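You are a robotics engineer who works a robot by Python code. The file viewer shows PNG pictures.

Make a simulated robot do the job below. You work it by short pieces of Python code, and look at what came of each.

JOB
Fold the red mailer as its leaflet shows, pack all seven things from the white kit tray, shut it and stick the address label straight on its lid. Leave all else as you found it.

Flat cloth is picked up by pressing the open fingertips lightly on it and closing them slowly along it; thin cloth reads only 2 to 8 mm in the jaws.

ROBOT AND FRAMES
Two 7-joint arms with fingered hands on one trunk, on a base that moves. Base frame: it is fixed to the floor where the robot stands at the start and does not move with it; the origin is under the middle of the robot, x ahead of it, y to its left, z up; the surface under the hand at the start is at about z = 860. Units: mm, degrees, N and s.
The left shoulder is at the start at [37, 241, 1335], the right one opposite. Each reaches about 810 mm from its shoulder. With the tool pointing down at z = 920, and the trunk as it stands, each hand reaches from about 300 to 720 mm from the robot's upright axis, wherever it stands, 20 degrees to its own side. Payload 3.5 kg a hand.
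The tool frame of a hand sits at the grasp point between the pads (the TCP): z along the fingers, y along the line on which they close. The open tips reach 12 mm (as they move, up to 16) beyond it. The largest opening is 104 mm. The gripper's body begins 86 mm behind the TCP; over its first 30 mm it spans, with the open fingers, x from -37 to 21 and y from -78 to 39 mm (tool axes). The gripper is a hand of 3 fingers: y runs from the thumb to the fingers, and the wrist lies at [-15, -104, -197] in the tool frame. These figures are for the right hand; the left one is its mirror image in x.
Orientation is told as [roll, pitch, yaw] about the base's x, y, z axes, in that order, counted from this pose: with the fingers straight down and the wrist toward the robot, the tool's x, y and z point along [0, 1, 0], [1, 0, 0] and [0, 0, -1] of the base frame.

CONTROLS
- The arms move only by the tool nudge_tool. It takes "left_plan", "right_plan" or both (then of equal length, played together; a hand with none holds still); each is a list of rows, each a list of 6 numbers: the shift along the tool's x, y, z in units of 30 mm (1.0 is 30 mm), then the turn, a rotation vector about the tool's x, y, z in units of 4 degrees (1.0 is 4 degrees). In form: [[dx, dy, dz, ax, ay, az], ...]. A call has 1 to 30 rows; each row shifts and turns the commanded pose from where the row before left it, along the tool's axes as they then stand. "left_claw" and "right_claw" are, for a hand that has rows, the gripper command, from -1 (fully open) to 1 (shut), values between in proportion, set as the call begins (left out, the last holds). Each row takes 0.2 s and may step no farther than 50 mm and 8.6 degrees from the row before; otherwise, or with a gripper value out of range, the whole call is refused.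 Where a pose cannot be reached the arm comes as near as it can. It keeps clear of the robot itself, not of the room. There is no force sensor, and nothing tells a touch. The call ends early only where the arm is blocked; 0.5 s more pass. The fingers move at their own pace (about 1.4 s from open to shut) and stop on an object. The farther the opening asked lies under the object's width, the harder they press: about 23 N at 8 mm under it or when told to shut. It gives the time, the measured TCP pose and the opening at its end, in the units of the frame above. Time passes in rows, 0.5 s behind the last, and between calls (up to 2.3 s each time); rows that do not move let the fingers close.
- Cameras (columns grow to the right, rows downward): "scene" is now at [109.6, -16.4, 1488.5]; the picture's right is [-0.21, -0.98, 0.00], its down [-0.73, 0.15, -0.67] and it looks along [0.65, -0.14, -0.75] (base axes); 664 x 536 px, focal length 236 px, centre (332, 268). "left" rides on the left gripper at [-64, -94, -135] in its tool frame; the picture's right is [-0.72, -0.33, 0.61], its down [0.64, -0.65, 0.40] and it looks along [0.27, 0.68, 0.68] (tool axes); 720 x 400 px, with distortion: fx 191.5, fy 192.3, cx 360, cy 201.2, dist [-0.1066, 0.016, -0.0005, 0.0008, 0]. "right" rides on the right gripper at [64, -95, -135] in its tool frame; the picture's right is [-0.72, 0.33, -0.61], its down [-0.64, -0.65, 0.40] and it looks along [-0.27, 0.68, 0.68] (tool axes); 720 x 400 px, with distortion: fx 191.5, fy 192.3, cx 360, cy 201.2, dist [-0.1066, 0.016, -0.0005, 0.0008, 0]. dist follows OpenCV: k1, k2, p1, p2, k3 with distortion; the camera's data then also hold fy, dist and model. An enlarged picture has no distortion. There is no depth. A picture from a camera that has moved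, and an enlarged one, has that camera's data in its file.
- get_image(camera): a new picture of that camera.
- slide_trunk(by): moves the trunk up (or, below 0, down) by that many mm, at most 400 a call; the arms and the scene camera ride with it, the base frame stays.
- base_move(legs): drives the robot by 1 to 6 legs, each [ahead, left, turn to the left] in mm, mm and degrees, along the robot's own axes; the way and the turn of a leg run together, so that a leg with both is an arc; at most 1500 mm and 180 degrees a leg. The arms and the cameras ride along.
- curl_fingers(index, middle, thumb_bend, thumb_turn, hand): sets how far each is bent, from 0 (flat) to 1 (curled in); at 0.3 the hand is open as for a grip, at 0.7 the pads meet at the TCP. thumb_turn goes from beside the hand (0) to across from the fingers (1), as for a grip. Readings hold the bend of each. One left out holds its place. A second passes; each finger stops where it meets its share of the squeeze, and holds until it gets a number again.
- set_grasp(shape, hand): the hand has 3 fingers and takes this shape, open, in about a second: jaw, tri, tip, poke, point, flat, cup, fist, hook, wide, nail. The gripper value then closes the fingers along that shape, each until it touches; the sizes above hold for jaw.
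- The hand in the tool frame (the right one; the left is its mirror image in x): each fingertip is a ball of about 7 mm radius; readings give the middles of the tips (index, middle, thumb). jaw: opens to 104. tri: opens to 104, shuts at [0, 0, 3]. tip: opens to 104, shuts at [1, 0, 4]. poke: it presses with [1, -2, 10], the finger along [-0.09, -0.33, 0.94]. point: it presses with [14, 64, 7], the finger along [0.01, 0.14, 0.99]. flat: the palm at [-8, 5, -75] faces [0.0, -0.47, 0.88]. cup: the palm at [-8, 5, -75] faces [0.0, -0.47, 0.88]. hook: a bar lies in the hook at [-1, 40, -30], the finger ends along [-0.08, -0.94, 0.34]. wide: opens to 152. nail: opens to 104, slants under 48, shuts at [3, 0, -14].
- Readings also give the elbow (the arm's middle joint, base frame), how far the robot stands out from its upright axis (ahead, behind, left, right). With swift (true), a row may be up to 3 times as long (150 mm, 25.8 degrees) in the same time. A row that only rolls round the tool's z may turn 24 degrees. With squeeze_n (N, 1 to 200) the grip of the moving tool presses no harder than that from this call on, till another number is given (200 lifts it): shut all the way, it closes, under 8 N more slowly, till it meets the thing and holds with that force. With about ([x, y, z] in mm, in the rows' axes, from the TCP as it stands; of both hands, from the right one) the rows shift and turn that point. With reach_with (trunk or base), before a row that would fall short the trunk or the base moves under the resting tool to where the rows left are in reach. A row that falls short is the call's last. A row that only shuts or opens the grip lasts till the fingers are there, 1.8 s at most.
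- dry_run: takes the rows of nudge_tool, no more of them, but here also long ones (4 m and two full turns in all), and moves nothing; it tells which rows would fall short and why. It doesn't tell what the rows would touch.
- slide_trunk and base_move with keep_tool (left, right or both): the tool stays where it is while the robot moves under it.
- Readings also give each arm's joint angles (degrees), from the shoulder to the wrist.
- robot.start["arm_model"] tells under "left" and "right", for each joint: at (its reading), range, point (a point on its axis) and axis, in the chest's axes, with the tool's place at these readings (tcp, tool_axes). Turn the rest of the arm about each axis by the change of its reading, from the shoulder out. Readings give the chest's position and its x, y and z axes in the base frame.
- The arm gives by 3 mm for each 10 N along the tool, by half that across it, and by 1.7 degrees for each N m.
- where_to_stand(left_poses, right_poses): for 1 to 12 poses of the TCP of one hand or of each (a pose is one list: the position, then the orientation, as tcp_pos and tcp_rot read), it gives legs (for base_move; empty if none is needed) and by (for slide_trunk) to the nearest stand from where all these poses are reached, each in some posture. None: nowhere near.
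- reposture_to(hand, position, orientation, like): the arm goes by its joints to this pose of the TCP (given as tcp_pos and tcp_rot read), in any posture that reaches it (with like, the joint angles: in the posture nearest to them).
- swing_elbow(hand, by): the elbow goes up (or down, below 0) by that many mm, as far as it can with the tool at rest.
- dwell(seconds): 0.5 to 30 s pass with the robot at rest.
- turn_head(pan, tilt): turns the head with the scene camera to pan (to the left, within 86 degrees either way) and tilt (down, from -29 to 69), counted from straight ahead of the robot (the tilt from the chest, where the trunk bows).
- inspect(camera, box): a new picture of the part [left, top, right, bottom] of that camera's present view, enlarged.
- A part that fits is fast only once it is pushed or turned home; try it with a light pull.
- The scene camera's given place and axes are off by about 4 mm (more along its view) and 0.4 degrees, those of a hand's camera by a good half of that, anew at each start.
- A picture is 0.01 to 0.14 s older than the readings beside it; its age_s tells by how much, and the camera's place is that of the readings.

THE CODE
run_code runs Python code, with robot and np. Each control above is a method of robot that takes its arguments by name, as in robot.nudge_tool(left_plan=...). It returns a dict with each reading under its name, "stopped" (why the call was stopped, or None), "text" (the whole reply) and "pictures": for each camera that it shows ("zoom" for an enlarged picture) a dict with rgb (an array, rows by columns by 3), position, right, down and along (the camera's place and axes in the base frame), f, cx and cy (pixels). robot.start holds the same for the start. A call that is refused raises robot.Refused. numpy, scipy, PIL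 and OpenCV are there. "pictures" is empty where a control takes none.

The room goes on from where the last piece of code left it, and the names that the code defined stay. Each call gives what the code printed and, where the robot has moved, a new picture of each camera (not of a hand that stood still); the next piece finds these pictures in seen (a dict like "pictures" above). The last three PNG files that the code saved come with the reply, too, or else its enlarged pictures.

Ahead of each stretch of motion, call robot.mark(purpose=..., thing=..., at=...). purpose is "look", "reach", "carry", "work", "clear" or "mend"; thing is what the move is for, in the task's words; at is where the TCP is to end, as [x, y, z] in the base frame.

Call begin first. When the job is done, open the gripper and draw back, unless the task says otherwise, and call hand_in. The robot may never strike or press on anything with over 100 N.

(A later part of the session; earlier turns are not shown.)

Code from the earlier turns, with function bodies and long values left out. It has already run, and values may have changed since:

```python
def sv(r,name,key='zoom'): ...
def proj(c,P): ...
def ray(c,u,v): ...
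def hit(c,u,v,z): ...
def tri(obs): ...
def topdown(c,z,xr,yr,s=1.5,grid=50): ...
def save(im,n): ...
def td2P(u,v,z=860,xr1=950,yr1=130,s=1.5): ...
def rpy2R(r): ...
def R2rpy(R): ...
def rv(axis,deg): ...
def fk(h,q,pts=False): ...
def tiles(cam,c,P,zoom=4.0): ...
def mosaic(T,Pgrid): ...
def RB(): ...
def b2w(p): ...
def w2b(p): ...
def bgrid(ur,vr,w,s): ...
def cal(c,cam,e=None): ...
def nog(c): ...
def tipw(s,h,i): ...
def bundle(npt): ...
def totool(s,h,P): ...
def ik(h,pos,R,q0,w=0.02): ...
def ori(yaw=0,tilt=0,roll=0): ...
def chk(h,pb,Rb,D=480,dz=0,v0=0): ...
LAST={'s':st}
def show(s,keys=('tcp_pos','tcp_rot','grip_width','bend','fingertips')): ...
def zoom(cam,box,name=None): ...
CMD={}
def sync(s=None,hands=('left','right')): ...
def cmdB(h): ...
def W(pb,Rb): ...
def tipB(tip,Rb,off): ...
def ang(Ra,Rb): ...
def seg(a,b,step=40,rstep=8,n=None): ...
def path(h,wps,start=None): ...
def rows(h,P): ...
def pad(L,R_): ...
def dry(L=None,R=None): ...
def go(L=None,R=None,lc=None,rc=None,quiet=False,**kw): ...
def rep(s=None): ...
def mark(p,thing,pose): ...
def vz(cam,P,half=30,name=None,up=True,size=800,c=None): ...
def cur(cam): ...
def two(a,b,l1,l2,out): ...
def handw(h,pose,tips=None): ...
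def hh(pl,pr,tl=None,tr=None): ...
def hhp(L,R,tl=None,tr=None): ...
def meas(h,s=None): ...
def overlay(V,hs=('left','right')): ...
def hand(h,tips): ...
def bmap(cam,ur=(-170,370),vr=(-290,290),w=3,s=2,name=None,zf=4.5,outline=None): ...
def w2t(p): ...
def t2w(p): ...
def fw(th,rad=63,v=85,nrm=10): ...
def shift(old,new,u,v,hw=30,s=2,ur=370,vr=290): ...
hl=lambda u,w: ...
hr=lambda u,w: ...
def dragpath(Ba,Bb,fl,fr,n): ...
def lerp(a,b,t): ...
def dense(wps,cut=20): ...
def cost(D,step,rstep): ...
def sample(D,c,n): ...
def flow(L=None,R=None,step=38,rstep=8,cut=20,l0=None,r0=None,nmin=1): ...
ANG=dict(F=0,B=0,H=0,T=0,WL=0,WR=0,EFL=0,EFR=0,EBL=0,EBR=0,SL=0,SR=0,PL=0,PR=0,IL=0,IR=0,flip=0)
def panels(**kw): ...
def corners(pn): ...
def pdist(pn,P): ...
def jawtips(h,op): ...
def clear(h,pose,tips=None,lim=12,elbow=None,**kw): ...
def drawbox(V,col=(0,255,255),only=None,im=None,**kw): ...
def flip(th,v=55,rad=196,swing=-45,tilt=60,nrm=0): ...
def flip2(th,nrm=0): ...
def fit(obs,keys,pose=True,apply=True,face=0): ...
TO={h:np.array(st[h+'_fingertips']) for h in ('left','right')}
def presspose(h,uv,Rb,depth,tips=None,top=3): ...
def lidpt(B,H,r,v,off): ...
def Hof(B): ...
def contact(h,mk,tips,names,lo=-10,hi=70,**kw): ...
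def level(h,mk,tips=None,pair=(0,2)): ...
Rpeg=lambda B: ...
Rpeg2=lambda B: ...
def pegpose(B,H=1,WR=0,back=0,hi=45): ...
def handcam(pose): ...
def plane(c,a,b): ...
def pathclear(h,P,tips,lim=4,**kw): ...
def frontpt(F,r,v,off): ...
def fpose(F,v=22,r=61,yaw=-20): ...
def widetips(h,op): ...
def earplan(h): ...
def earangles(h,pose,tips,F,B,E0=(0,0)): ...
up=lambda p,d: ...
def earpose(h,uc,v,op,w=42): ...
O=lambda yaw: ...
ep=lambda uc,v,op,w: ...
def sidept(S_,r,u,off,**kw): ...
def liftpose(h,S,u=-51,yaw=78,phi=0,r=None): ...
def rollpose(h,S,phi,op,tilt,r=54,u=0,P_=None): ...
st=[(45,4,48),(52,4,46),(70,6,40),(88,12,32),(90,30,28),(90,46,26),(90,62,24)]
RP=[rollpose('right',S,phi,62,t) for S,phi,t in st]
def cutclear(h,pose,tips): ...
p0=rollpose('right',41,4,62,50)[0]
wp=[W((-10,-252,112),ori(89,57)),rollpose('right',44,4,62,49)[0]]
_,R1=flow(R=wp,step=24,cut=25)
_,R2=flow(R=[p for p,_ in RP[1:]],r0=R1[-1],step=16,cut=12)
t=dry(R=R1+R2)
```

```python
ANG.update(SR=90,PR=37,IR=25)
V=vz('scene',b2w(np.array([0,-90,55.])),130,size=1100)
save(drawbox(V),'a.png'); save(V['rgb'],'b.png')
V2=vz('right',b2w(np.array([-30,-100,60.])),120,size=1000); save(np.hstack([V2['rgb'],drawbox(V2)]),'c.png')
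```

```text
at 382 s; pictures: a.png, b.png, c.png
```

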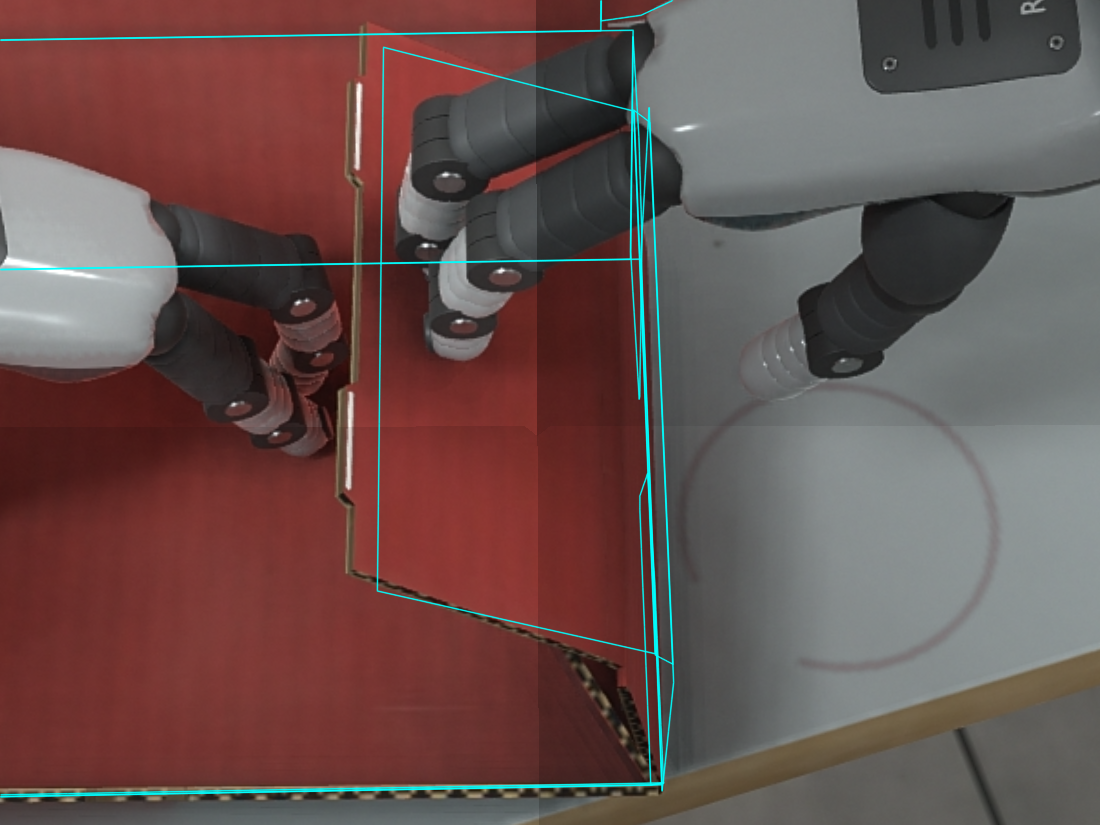

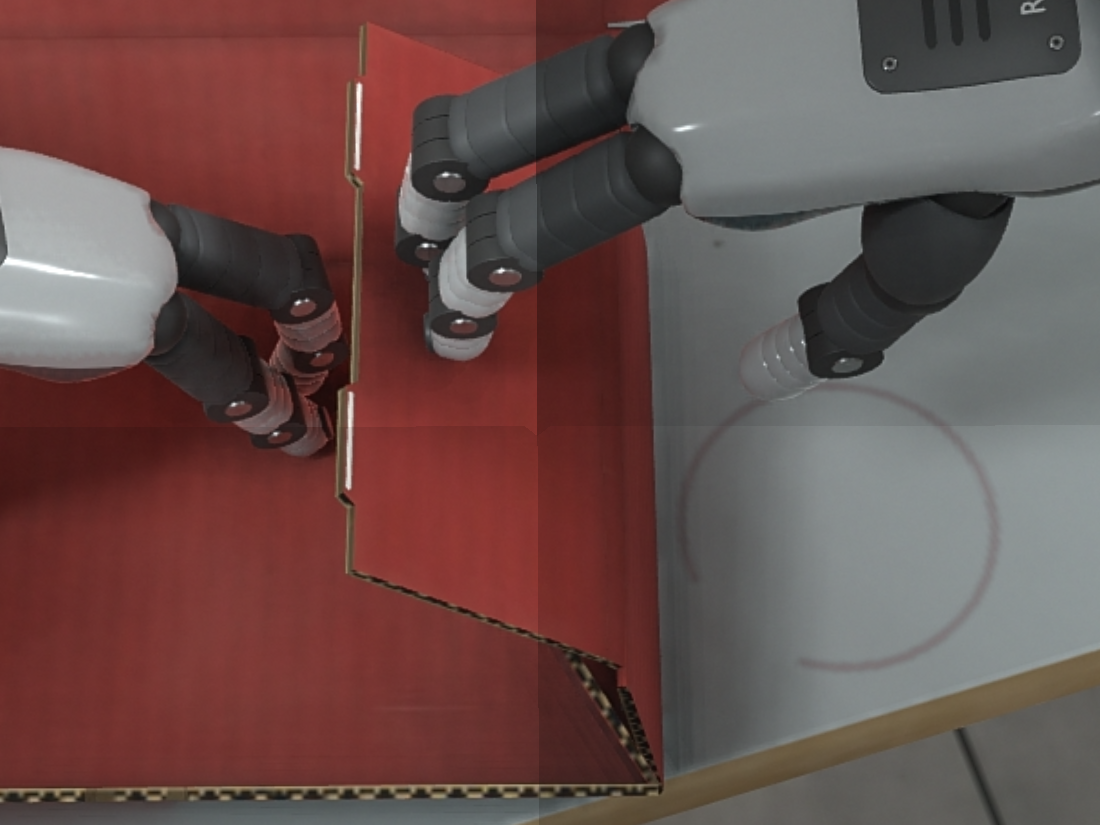

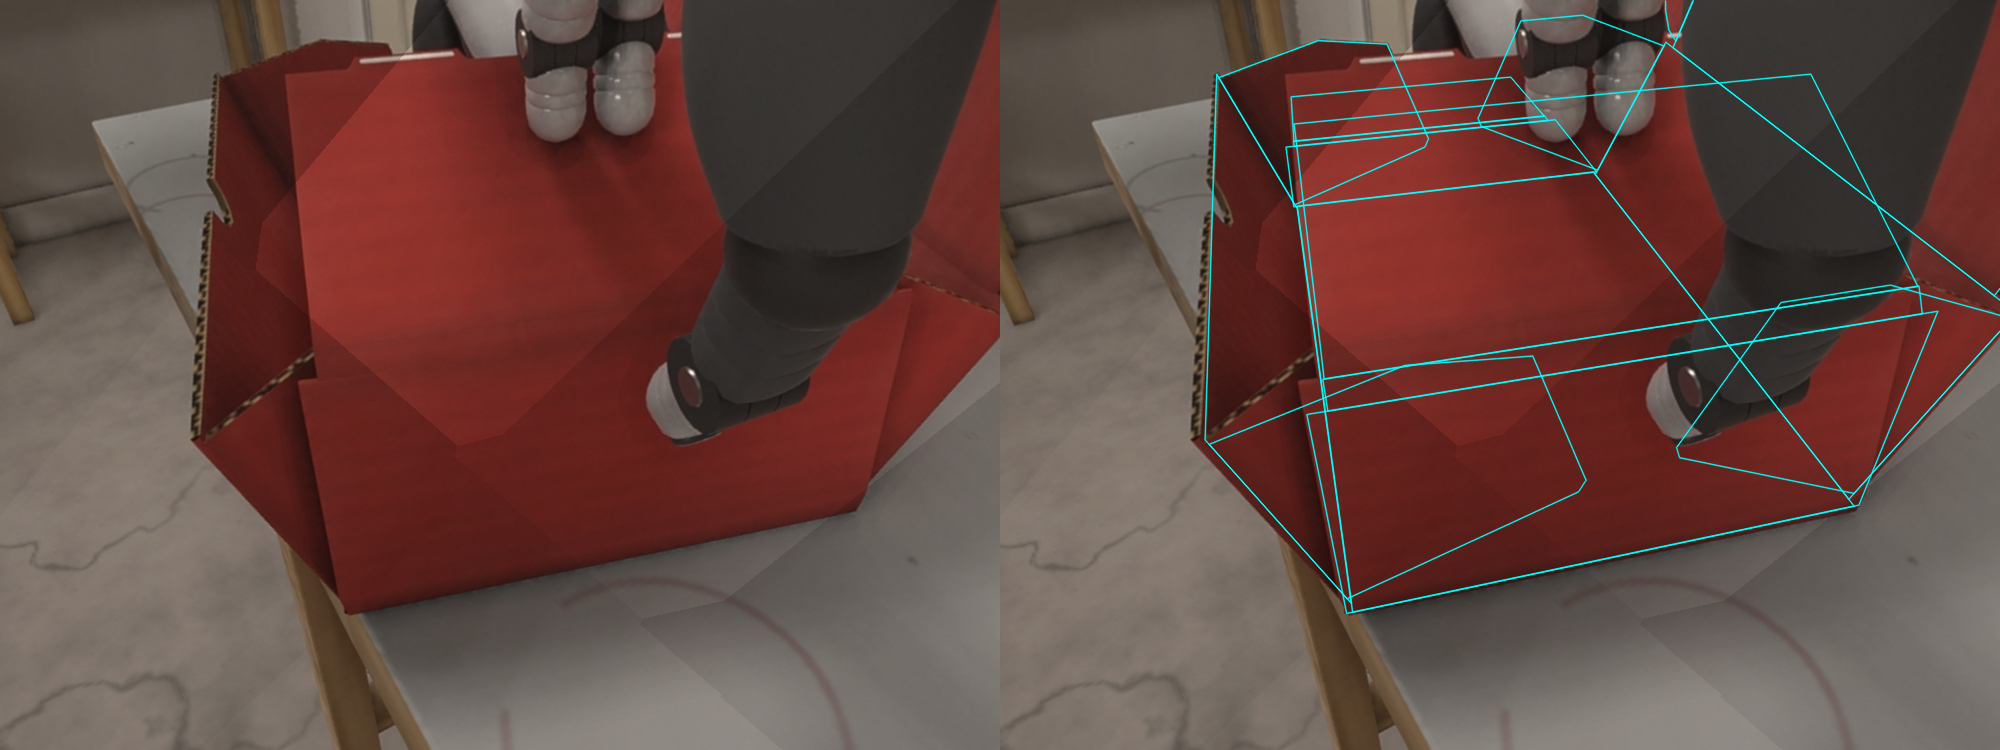

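```python
obs=[(V,'innerR',(66.5,-68.5),(350,572)),(V,'innerR',(66.5,68.5),(365,24)),(V,'outerR',(69.5,-75.3),(622,688)),(V,'front',(68.7,-112.7),(658,793)),
(V2,'outerR',(69.5,-75.3,-1.5),(300,381)),(V2,'outerR',(0,-75.3,-1.5),(345,611)),(V2,'outerR',(0,75.3,-1.5),(857,510)),(V2,'outerR',(69.5,75.3,-1.5),(912,290)),(V2,'innerR',(66.5,-68.5,-1.5),(286,75)),(V2,'front',(68.7,-112.7),(197,437)),(V2,'front',(68.7,112.7),(217,74))]
fit(obs,['SR','PR','IR','F'])
for E in (100,110,115,120,125):
    C=corners(panels(EFR=E)['earFR']); print(E,proj(V,b2w(C[[5,4]])).round(),proj(V2,b2w(C[[5,4]])).round())
```

```text
shift [ 0.4  0.8 -0.5] {'SR': 98.6, 'PR': 18.0, 'IR': 26.0, 'F': 69.3} res [0.2 0.1 0.8 0.5 0.9 0.6 0.9 0.7 0.1 0.3 0.2]
100 [[656. 792.]
 [618. 593.]] [[200. 442.]
 [386. 344.]]
110 [[656. 792.]
 [584. 602.]] [[200. 442.]
 [374. 328.]]
115 [[656. 792.]
 [568. 609.]] [[200. 442.]
 [366. 322.]]
120 [[656. 792.]
 [552. 617.]] [[200. 442.]
 [357. 317.]]
125 [[656. 792.]
 [538. 627.]] [[200. 442.]
 [348. 313.]]
at 382 s; pictures: none, as the robot has not moved
```

```python
ANG.update(EFR=121,EBR=121)
def gap(h,pose,tips,name,parts,**kw):
    nm,P,r=handw(h,pose,tips); m=np.array([any(n.startswith(p) for p in parts) for n in nm]); 
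    # denser sampling between spheres of one link
    Q=[];Rr=[]
    for i in range(len(nm)-1):
        if m[i] and nm[i]==nm[i+1]:
            for t in np.linspace(0,1,5): Q.append(P[i]*(1-t)+P[i+1]*t); Rr.append(r[i]*(1-t)+r[i+1]*t)
    d=pdist(panels(**kw)[name],w2b(np.array(Q)))-np.array(Rr); return d.min()
def earpress(F,B,op,uc,roll=-76,vt=104,yaw=0,h='left'):
    tp=widetips(h,op); S_=h[0].upper(); sg=1 if h=='left' else -1
    def mk(w,a): 
        Rb=rv([0,0,1],yaw)@rv([0,1,0],a)@ori(0,0,roll); return tipB((uc,sg*vt,w),Rb,(tp[1]+tp[2])/2)
    def top(a,name,parts):
        lo,hi=45,110
        for w in np.arange(110,45,-2.):
            if gap(h,mk(w,a),tp,name,parts,F=F,B=B)<0: lo,hi=w,w+2; break
        for _ in range(6):
            w=(lo+hi)/2
            if gap(h,mk(w,a),tp,name,parts,F=F,B=B)<0: lo=w
            else: hi=w
        return hi
    a=-5
    for _ in range(4):
        w1=top(a,'earF'+S_,['thumb']); w2=top(a,'earB'+S_,['index','middle']); a-=np.degrees((w2-w1)/(op+15))
    return mk(w1,a),a,w1
for roll in (-72,-82):
  for F,B,op,uc in ((69.3,64.5,92,1),(76,73,78,0),(83,82,60,0),(90,90,42,0)):
    p,a,w=earpress(F,B,op,uc,roll)
    print(roll,F,B,op,'a',round(a,1),'w',round(w,1),w2b(p[0]).round(1),clear('left',p,widetips('left',op),lim=10,F=F,B=B))
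  print(robot.dry_run(left_plan=rows('left',[W((0,60,130),ori(-50,0,0)),p]))['text'])
```

```text
-72 69.3 64.5 92 a -6.1 w 84.5 [  0.3 105.3  90.6] {'earFL:thumb': 8.7, 'earFL:thumbtip': 0.5, 'earBL:middle': 5.1, 'earBL:middletip': 0.8}
-72 76 73 78 a -6.6 w 81.9 [ -0.7 105.8  88.2] {'earFL:thumb': 8.5, 'earFL:thumbtip': 0.4, 'earBL:middle': 4.5, 'earBL:middletip': 0.6}
-72 83 82 60 a -7.7 w 77.8 [ -0.9 106.2  84.3] {'earFL:thumb': 7.5, 'earFL:thumbtip': 0.3, 'earBL:middle': 4.4, 'earBL:middletip': 0.9}
-72 90 90 42 a -9.1 w 72.8 [ -1.  106.3  79.2] {'earFL:thumb': 5.8, 'earFL:thumbtip': 0.1, 'earBL:middle': 2.8, 'earBL:middletip': 0.4}
every row is in reach
left fingertips at the last pose, as now bent (base frame): [[593.0, -90.0, 952.0], [600.0, -87.0, 937.0], [490.0, -43.0, 929.0]]
-82 69.3 64.5 92 a -6.1 w 85.3 [  0.4 106.3  91.2] {'earFL:thumb': 8.0, 'earFL:thumbtip': 0.2, 'earBL:middle': 3.1, 'earBL:middletip': 0.1}
-82 76 73 78 a -6.6 w 82.8 [ -0.7 106.9  88.7] {'earFL:thumb': 7.8, 'earFL:thumbtip': 0.1, 'earBL:middle': 2.7, 'earBL:middletip': 0.0}
-82 83 82 60 a -7.5 w 78.6 [ -0.8 107.3  84.6] {'earFL:thumb': 6.9, 'earFL:thumbtip': 0.1, 'earBL:middle': 2.5, 'earBL:middletip': 0.2}
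-82 90 90 42 a -8.9 w 73.7 [ -0.9 107.4  79.7] {'earFL:thumb': 5.5, 'earFL:thumbtip': 0.1, 'earBL:middle': 1.2, 'earBL:middletip': 0.0}
every row is in reach
left fingertips at the last pose, as now bent (base frame): [[593.0, -89.0, 954.0], [600.0, -88.0, 938.0], [491.0, -42.0, 930.0]]
at 382 s; pictures: scene
```

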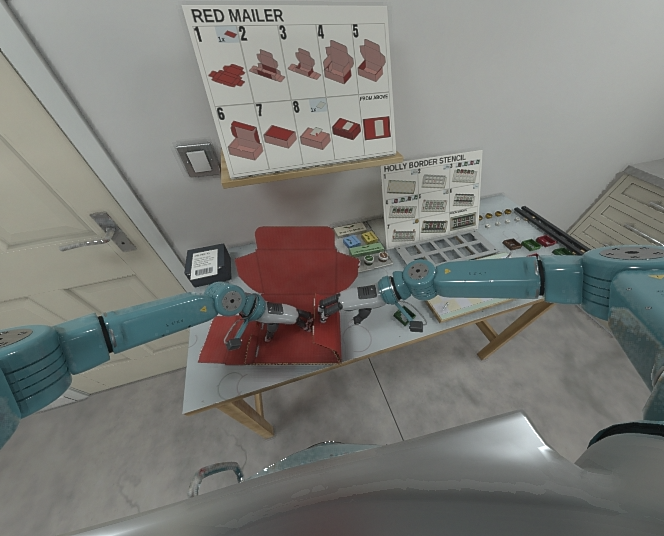

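```python
def fingpose(h,v,w,op,tilt,u=0):
    sg=1 if h=='right' else -1; tp=widetips(h,op); return tipB((u,-sg*v,w),ori(sg*90,tilt),(tp[0]+tp[1])/2)
r1=fingpose('right',70.0,98,62,22,u=1)
pc,a,w=earpress(69.3,64.5,102,1,-76,101); print(w2b(pc[0]),a,w,clear('left',pc,widetips('left',102),lim=12))
def up(p,dw,du=0,dv=0): return (p[0]+RB()@np.array([du,dv,dw]),p[1])
l0=CMD['left']; Rb0=cmdB('left')[1]
wp=[W((8,36,60),ori(-70,0,-2)),W((2,66,118),ori(-48,0,-26)),(up(pc,32,dv=-4)[0],lerp(W((0,0,0),ori(-48,0,-26)),pc,.75)[1]),up(pc,7)]
L1,_=flow(L=wp,step=36,cut=25)
print(len(L1),pathclear('left',L1,widetips('left',104),lim=10),hhp(L1,[r1]))
for i,p in enumerate(L1): print(i,w2b(p[0]).round(0),R2rpy(RB().T@p[1]).round(0),clear('left',p,widetips('left',104),lim=12))
dry(L=L1)
```

```text
[  0.4 102.3  90.4] -5.596831036594607 84.46875 {'earFL:thumb': 5.9, 'earFL:thumbtip': 0.0, 'earBL:middle': 2.2, 'earBL:middletip': 0.0}
14 {'earFL:thumbtip': (2.3, 2), 'earBL:middle': (8.7, 13), 'earBL:middletip': (7.0, 13)} (44.6, 'index', 'middletip', 0)
0 [ 8. 33. 40.] [ -1.  -0. -71.] {'earFL:thumbtip': 10.3}
1 [ 7. 41. 68.] [ -6.  -1. -66.] {'earFL:thumbtip': 5.7}
2 [ 6. 48. 84.] [-12.  -1. -61.] {'earFL:thumbtip': 2.3}
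3 [ 4. 56. 98.] [-18.  -1. -56.] {'earFL:thumbtip': 11.3}
4 [  3.  62. 108.] [-23.  -2. -50.] {}
5 [  2.  68. 114.] [-29.  -3. -45.] {}
6 [  2.  74. 118.] [-35.  -5. -40.] {}
7 [  1.  79. 120.] [-40.  -6. -34.] {}
8 [  1.  84. 120.] [-46.  -8. -29.] {}
9 [  1.  89. 121.] [-52.  -8. -23.] {}
10 [  1.  94. 120.] [-58.  -9. -17.] {}
11 [  0.  98. 117.] [-64.  -8. -11.] {}
12 [  0. 100. 109.] [-70.  -7.  -6.] {}
13 [  0. 102.  97.] [-76.  -6.  -0.] {'earFL:thumb': 11.8, 'earFL:thumbtip': 6.9, 'earBL:middle': 8.7, 'earBL:middletip': 7.0}
every row is in reach
left fingertips at the last pose, as now bent (base frame): [[593.0, -95.0, 968.0], [599.0, -92.0, 952.0], [490.0, -47.0, 951.0]]
at 382 s; pictures: scene
```

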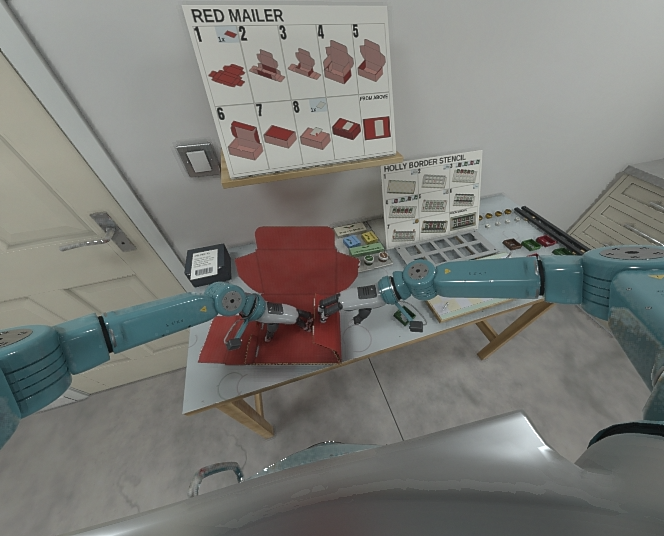

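```python
wp=[W((8,28,72),ori(-70,0,-2)),W((2,58,126),ori(-48,0,-26)),(up(pc,32,dv=-4)[0],lerp(W((0,0,0),ori(-48,0,-26)),pc,.75)[1]),up(pc,7)]
L1,_=flow(L=wp,step=36,cut=25)
print(pathclear('left',L1,widetips('left',104),lim=10,SR=90,PR=35,IR=40))
_,R1=flow(R=[r1],step=6)
mark('work','right inner side panel',r1); s=go(R=R1,quiet=True)
mark('reach','left ears of the mailer',L1[-1]); s=go(L=L1)
V=vz('scene',b2w(np.array([0,0,55.])),220,size=1200)
ANG.update(SR=90,PR=35,IR=40)
save(drawbox(V),'a.png')
V2=vz('right',b2w(np.array([-30,-100,60.])),120,size=900); save(np.hstack([V2['rgb'],drawbox(V2)]),'b.png')
V3=vz('left',b2w(np.array([0,105,70.])),110,size=900); save(np.hstack([V3['rgb'],drawbox(V3)]),'c.png')
```

```text
{'earFL:thumbtip': (6.9, 13), 'earBL:middle': (8.7, 13), 'earBL:middletip': (7.0, 13)}
t 386.3 stopped None
L B [  2.6 104.   97.1] rpy [-76.2  -5.6   0.2] err [ 2.2  1.7 -0.3] [-0.2 -0.   0.2] w 103.1 wide [0.33, 0.3, 0.3, 0.97] q [ 26  40 -54  75 -21  37 136]
   tips [[-6.3, 53.9, 4.3], [11.2, 59.4, 3.9], [1.0, -60.3, 2.4]] B [[55.8, 98.5, 107.4], [62.9, 103.1, 91.1], [-57.2, 101.7, 89.7]]
R B [  -0.6 -108.1   87.8] rpy [ -0.1 -22.2  90.2] err [ 0.8 -0.7  0.1] [ 0.2 -0.1  0.1] w 62.1 wide [0.46, 0.46, 0.46, 1.0] q [  67   51 -103  100  -36   19   91]
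   tips [[5.6, 38.1, 4.3], [-10.4, 38.1, 4.6], [-0.4, -39.3, 2.7]] B [[-6.3, -71.2, 98.2], [9.7, -71.0, 98.0], [-0.1, -143.4, 70.5]]
at 386 s; pictures: scene, right, left, a.png, b.png, c.png
```

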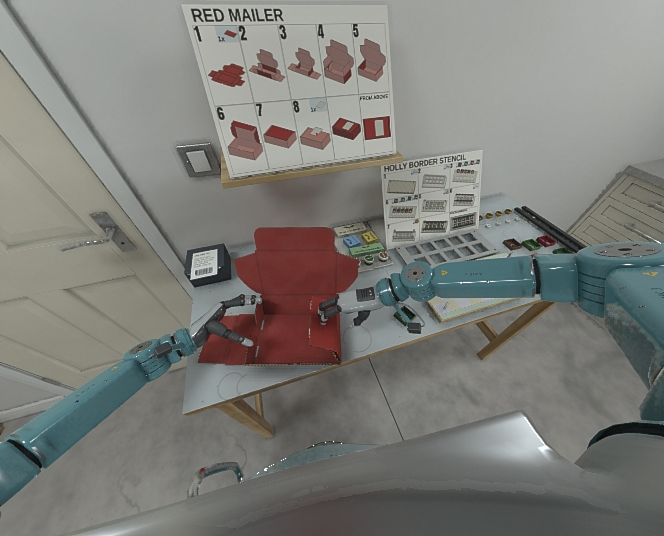

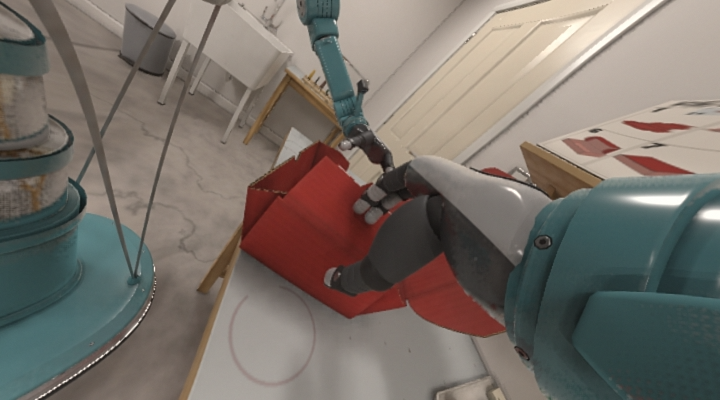

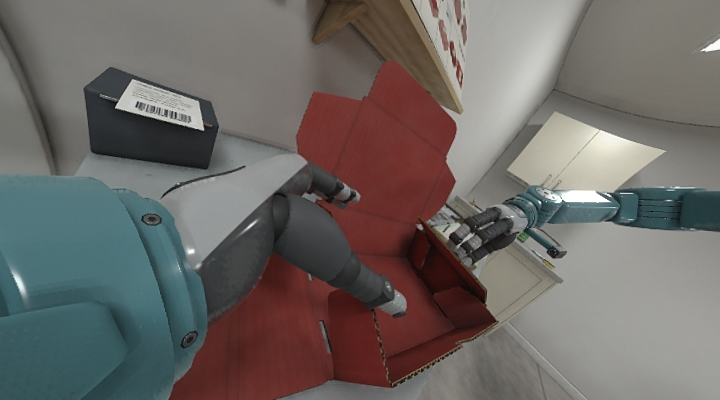

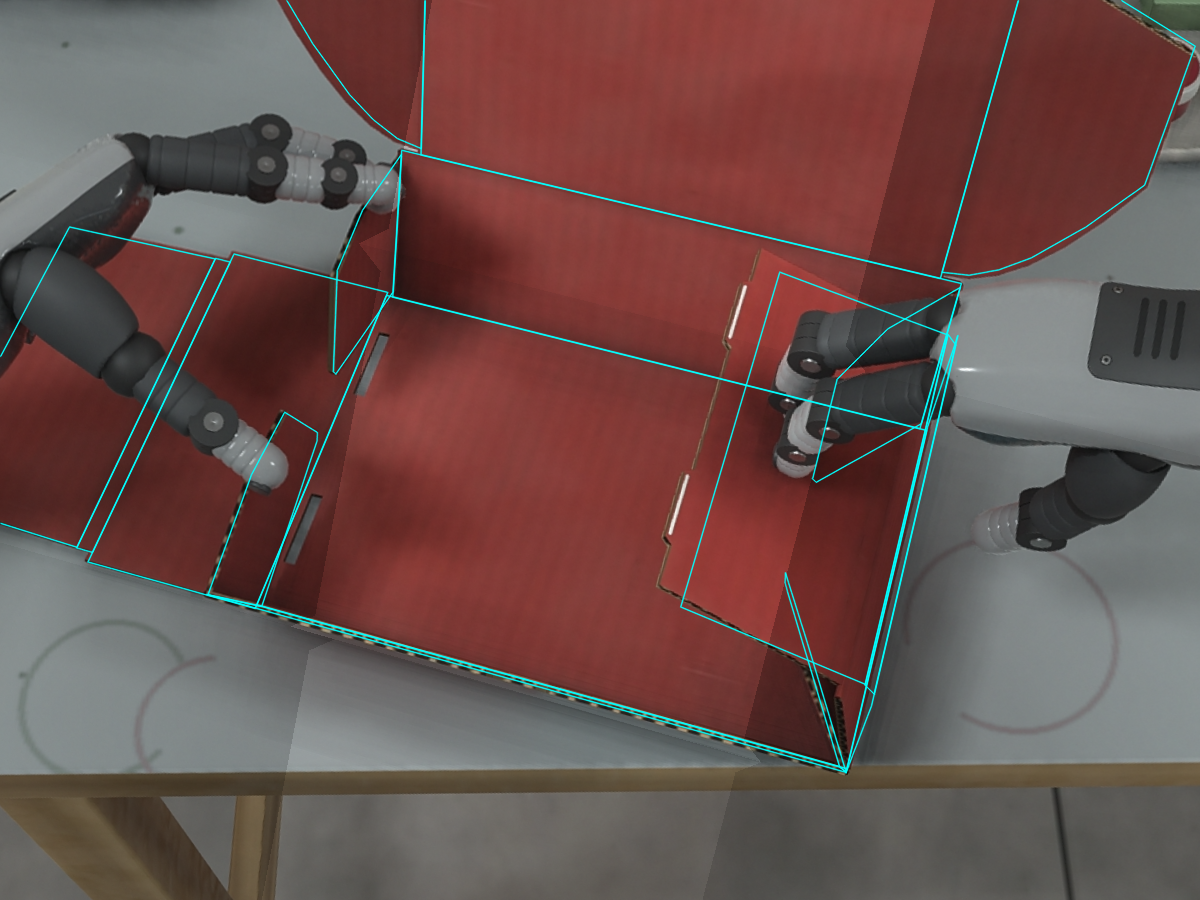

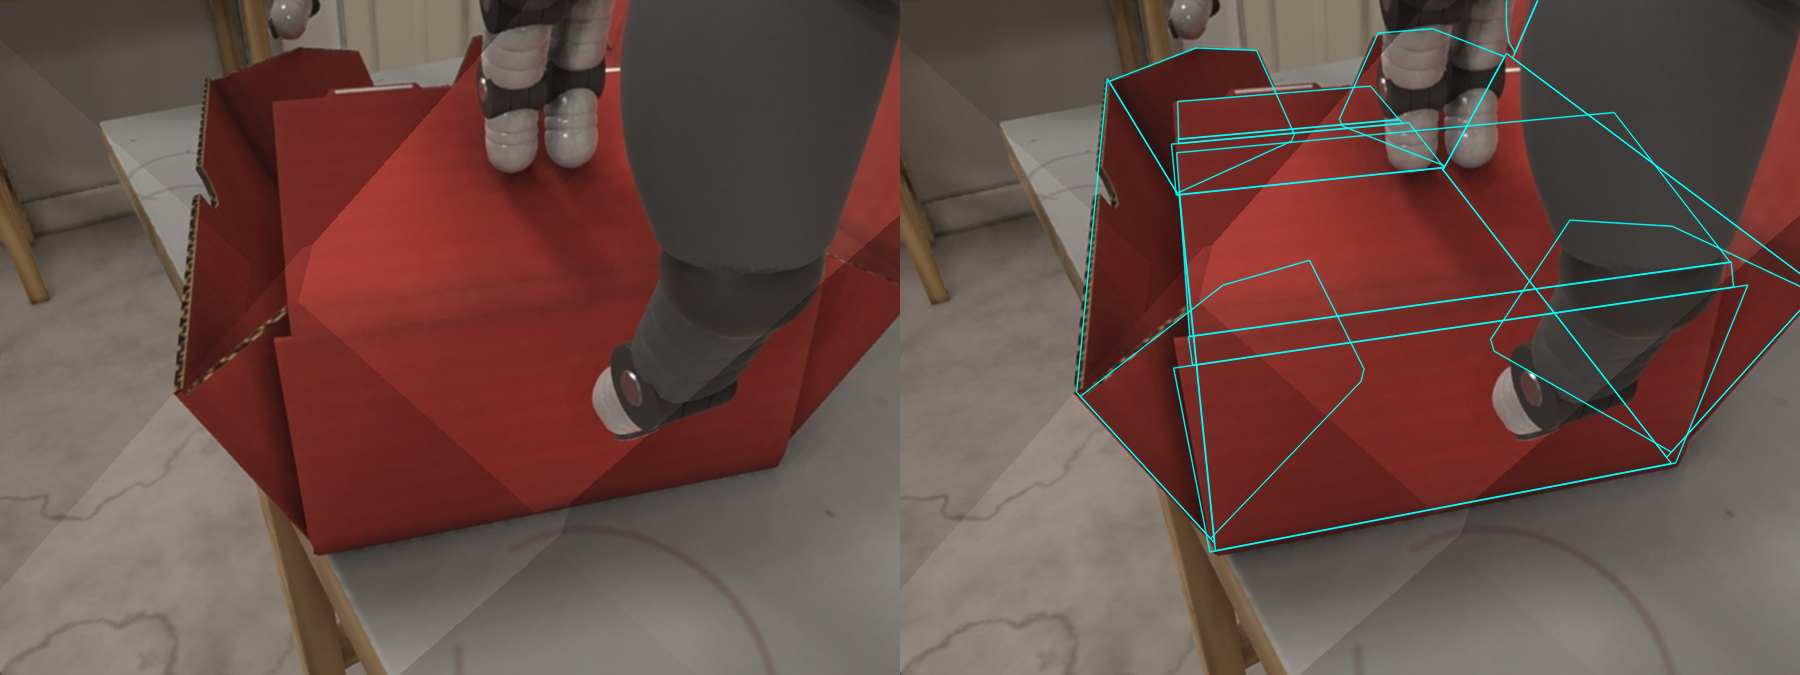

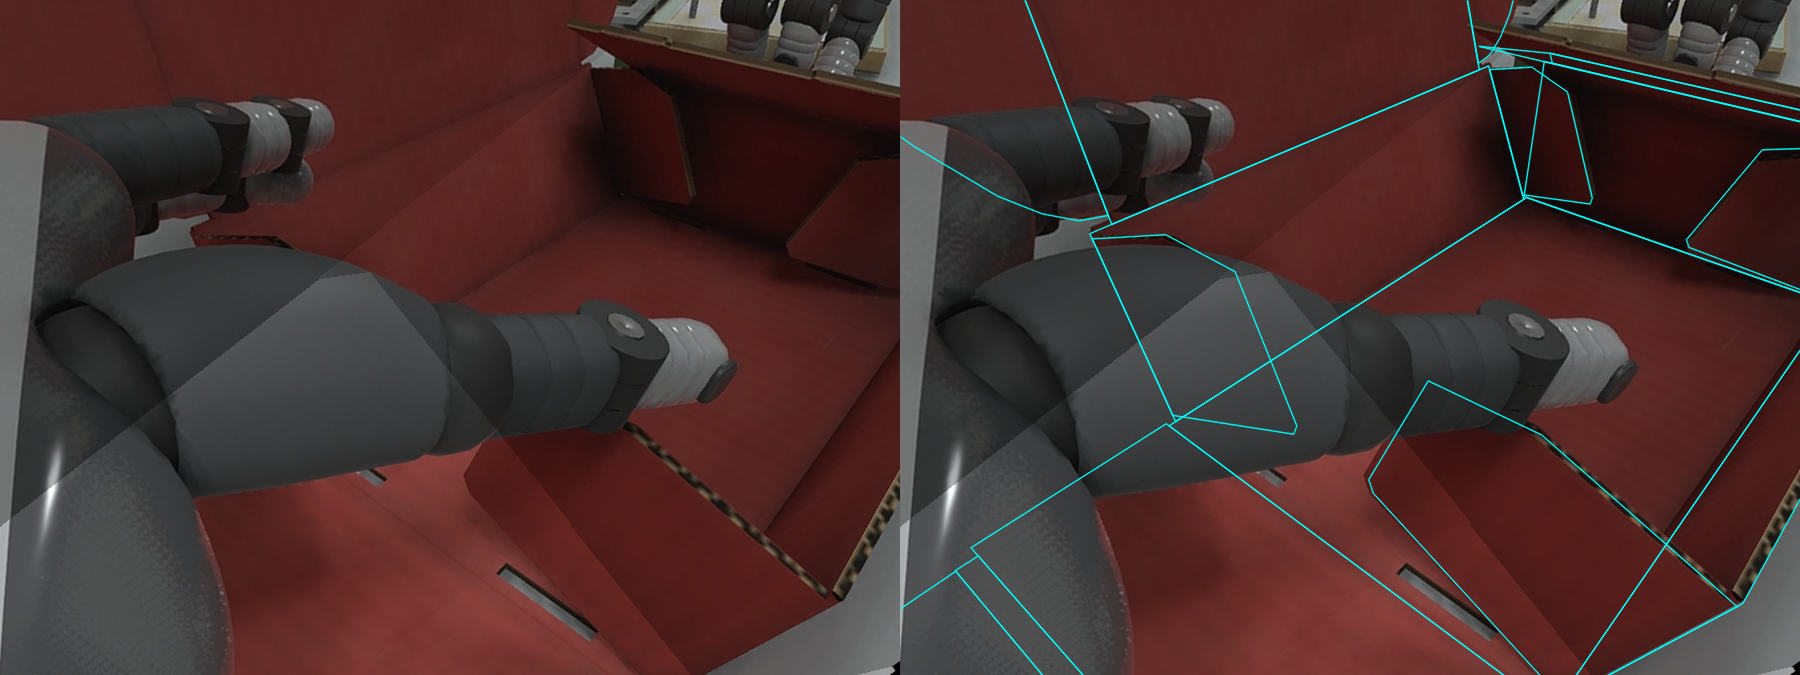

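```python
obs=[(V,'innerR',(66.5,-68.5),(659,586)),(V,'innerR',(66.5,68.5),(760,251)),(V,'outerR',(69.5,-75.3),(838,702)),(V,'front',(68.7,-112.7),(845,771)),(V,'front',(68.7,112.7),(209,596)),(V,'innerR',(0,-70.7),(836,682)),
(V2,'outerR',(69.5,-75.3,-1.5),(275,338)),(V2,'outerR',(0,-75.3,-1.5),(315,553)),(V2,'outerR',(0,75.3,-1.5),(779,466)),(V2,'innerR',(66.5,-68.5,-1.5),(273,102)),(V2,'front',(68.7,-112.7),(178,392)),(V2,'front',(68.7,112.7),(207,79)),
(V3,'back',(69,112.7),(192,230)),(V3,'back',(69,-112.7),(590,66)),(V3,'innerR',(66.5,68.5),(568,24))]
fit(obs,['SR','PR','IR','F','B'])
(o,d,ax,n),_=panels()['innerR']; t=w2b(tipw(LAST['s'],'right',0)); print('r',(t-o)@d,'off',-(t-o)@n,o)
for F,B,op,uc in ((ANG['F'],ANG['B'],102,1),(79,77,76,0),(90,90,42,0)):
    p,a,w=earpress(F,B,op,uc,-76,101); print(F,B,op,round(a,1),w2b(p[0]).round(1),clear('left',p,widetips('left',op),lim=8,F=F,B=B))
```

```text
shift [ 0.4 -0.2  0.1] {'SR': 99.9, 'PR': 18.5, 'IR': 37.1, 'F': 69.0, 'B': 65.8} res [0.5 0.6 2.1 0.6 0.9 2.8 1.3 1.2 0.3 1.2 0.3 0.2 0.8 0.8 0.4]
r 35.9916649331275 off 8.17776791250317 [   0.  -100.4   75.9]
69.01979688233294 65.84727195064023 102 -5.4 [  0.4 102.3  90.3] {'earFL:thumb': 5.9, 'earFL:thumbtip': -0.0, 'earBL:middle': 2.2, 'earBL:middletip': 0.0}
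79 77 76 -6.7 [ -0.7 103.3  85.9] {'earFL:thumb': 5.7, 'earFL:thumbtip': 0.0, 'earBL:middle': 2.4, 'earBL:middletip': 0.0}
90 90 42 -8.7 [ -1.  103.8  79. ] {'earFL:thumb': 3.6, 'earFL:thumbtip': 0.2, 'earBL:middle': 0.9, 'earBL:middletip': 0.1}
at 386 s; pictures: none, as the robot has not moved
```

```python
pA=up(earpress(69,65.8,102,1,-76,101)[0],-6,du=-2.5,dv=-1.5)
r2=fingpose('right',75.5,91,62,20,u=1)
L,R=flow(L=[pA],R=[r2],step=5,nmin=3)
mark('work','ears of the mailer, to stand the front and back walls up',pA)
s=go(L=L,R=R)
pB=up(earpress(79,77,76,0,-76,101)[0],-6,du=-2.5,dv=-1.5)
r3=fingpose('right',78,86,62,19,u=1)
L,R=flow(L=[pB],R=[r3],step=3,nmin=3)
s=go(L=L,R=R,lc=1-2*78/152)
def three(h2=120,n=900):
    global V,V2,V3
    V=vz('scene',b2w(np.array([0,0,55.])),220,size=1200); save(drawbox(V),'a.png')
    V2=vz('right',b2w(np.array([-30,-100,60.])),h2,size=n); save(np.hstack([V2['rgb'],drawbox(V2)]),'b.png')
    V3=vz('left',b2w(np.array([0,-40,50.])),170,size=n); save(np.hstack([V3['rgb'],drawbox(V3)]),'c.png')
ANG.update(SR=92,PR=38,IR=48,F=79,B=77,EFR=105,EBR=105)
three()
```

```text
t 387.4 stopped None
L B [ -1.1 101.6  85.1] rpy [-76.1  -5.5   0.1] err [0.9 0.8 0.8] [-0.1 -0.1  0.1] w 103.2 wide [0.33, 0.3, 0.3, 0.97] q [ 25  39 -53  73 -21  38 134]
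   tips [[-6.3, 53.9, 4.3], [9.5, 59.2, 3.5], [-1.3, -60.1, 2.1]] B [[52.0, 96.0, 95.3], [58.8, 100.6, 80.8], [-61.0, 99.1, 80.1]]
R B [  -0.5 -112.8   82.9] rpy [ -0.3 -20.6  90.2] err [0.9 0.4 0.8] [ 0.6 -0.3  0.1] w 63.1 wide [0.46, 0.45, 0.46, 1.0] q [  68   51 -105   99  -38   18   92]
   tips [[5.6, 39.4, 3.7], [-10.0, 38.9, 3.4], [-0.4, -39.3, 2.7]] B [[-6.2, -74.7, 93.3], [9.4, -75.2, 93.5], [0.1, -148.7, 66.5]]
t 388.6 stopped None
L B [ -2.3 103.   80.9] rpy [-76.   -6.7   0.1] err [1.  1.2 1. ] [ 0.  -0.   0.1] w 59.2 wide [0.47, 0.43, 0.47, 0.99] q [ 24  38 -52  71 -21  40 132]
   tips [[-5.7, 35.7, 5.1], [9.6, 42.2, 4.3], [-0.6, -29.6, 4.3]] B [[32.7, 96.7, 89.3], [40.9, 101.2, 75.5], [-31.6, 98.6, 77.0]]
R B [  -1.6 -118.8   78.8] rpy [  0.1 -19.2  90.2] err [-0.3 -2.9  1.1] [0.2 0.1 0.3] w 62.0 wide [0.46, 0.47, 0.46, 1.0] q [  70   50 -107   99  -38   18   94]
   tips [[5.6, 39.4, 3.7], [-11.3, 36.5, 3.0], [-0.4, -39.3, 2.7]] B [[-7.4, -80.4, 88.3], [9.5, -83.3, 88.0], [-1.1, -155.0, 63.3]]
at 389 s; pictures: scene, right, left, a.png, b.png, c.png
```

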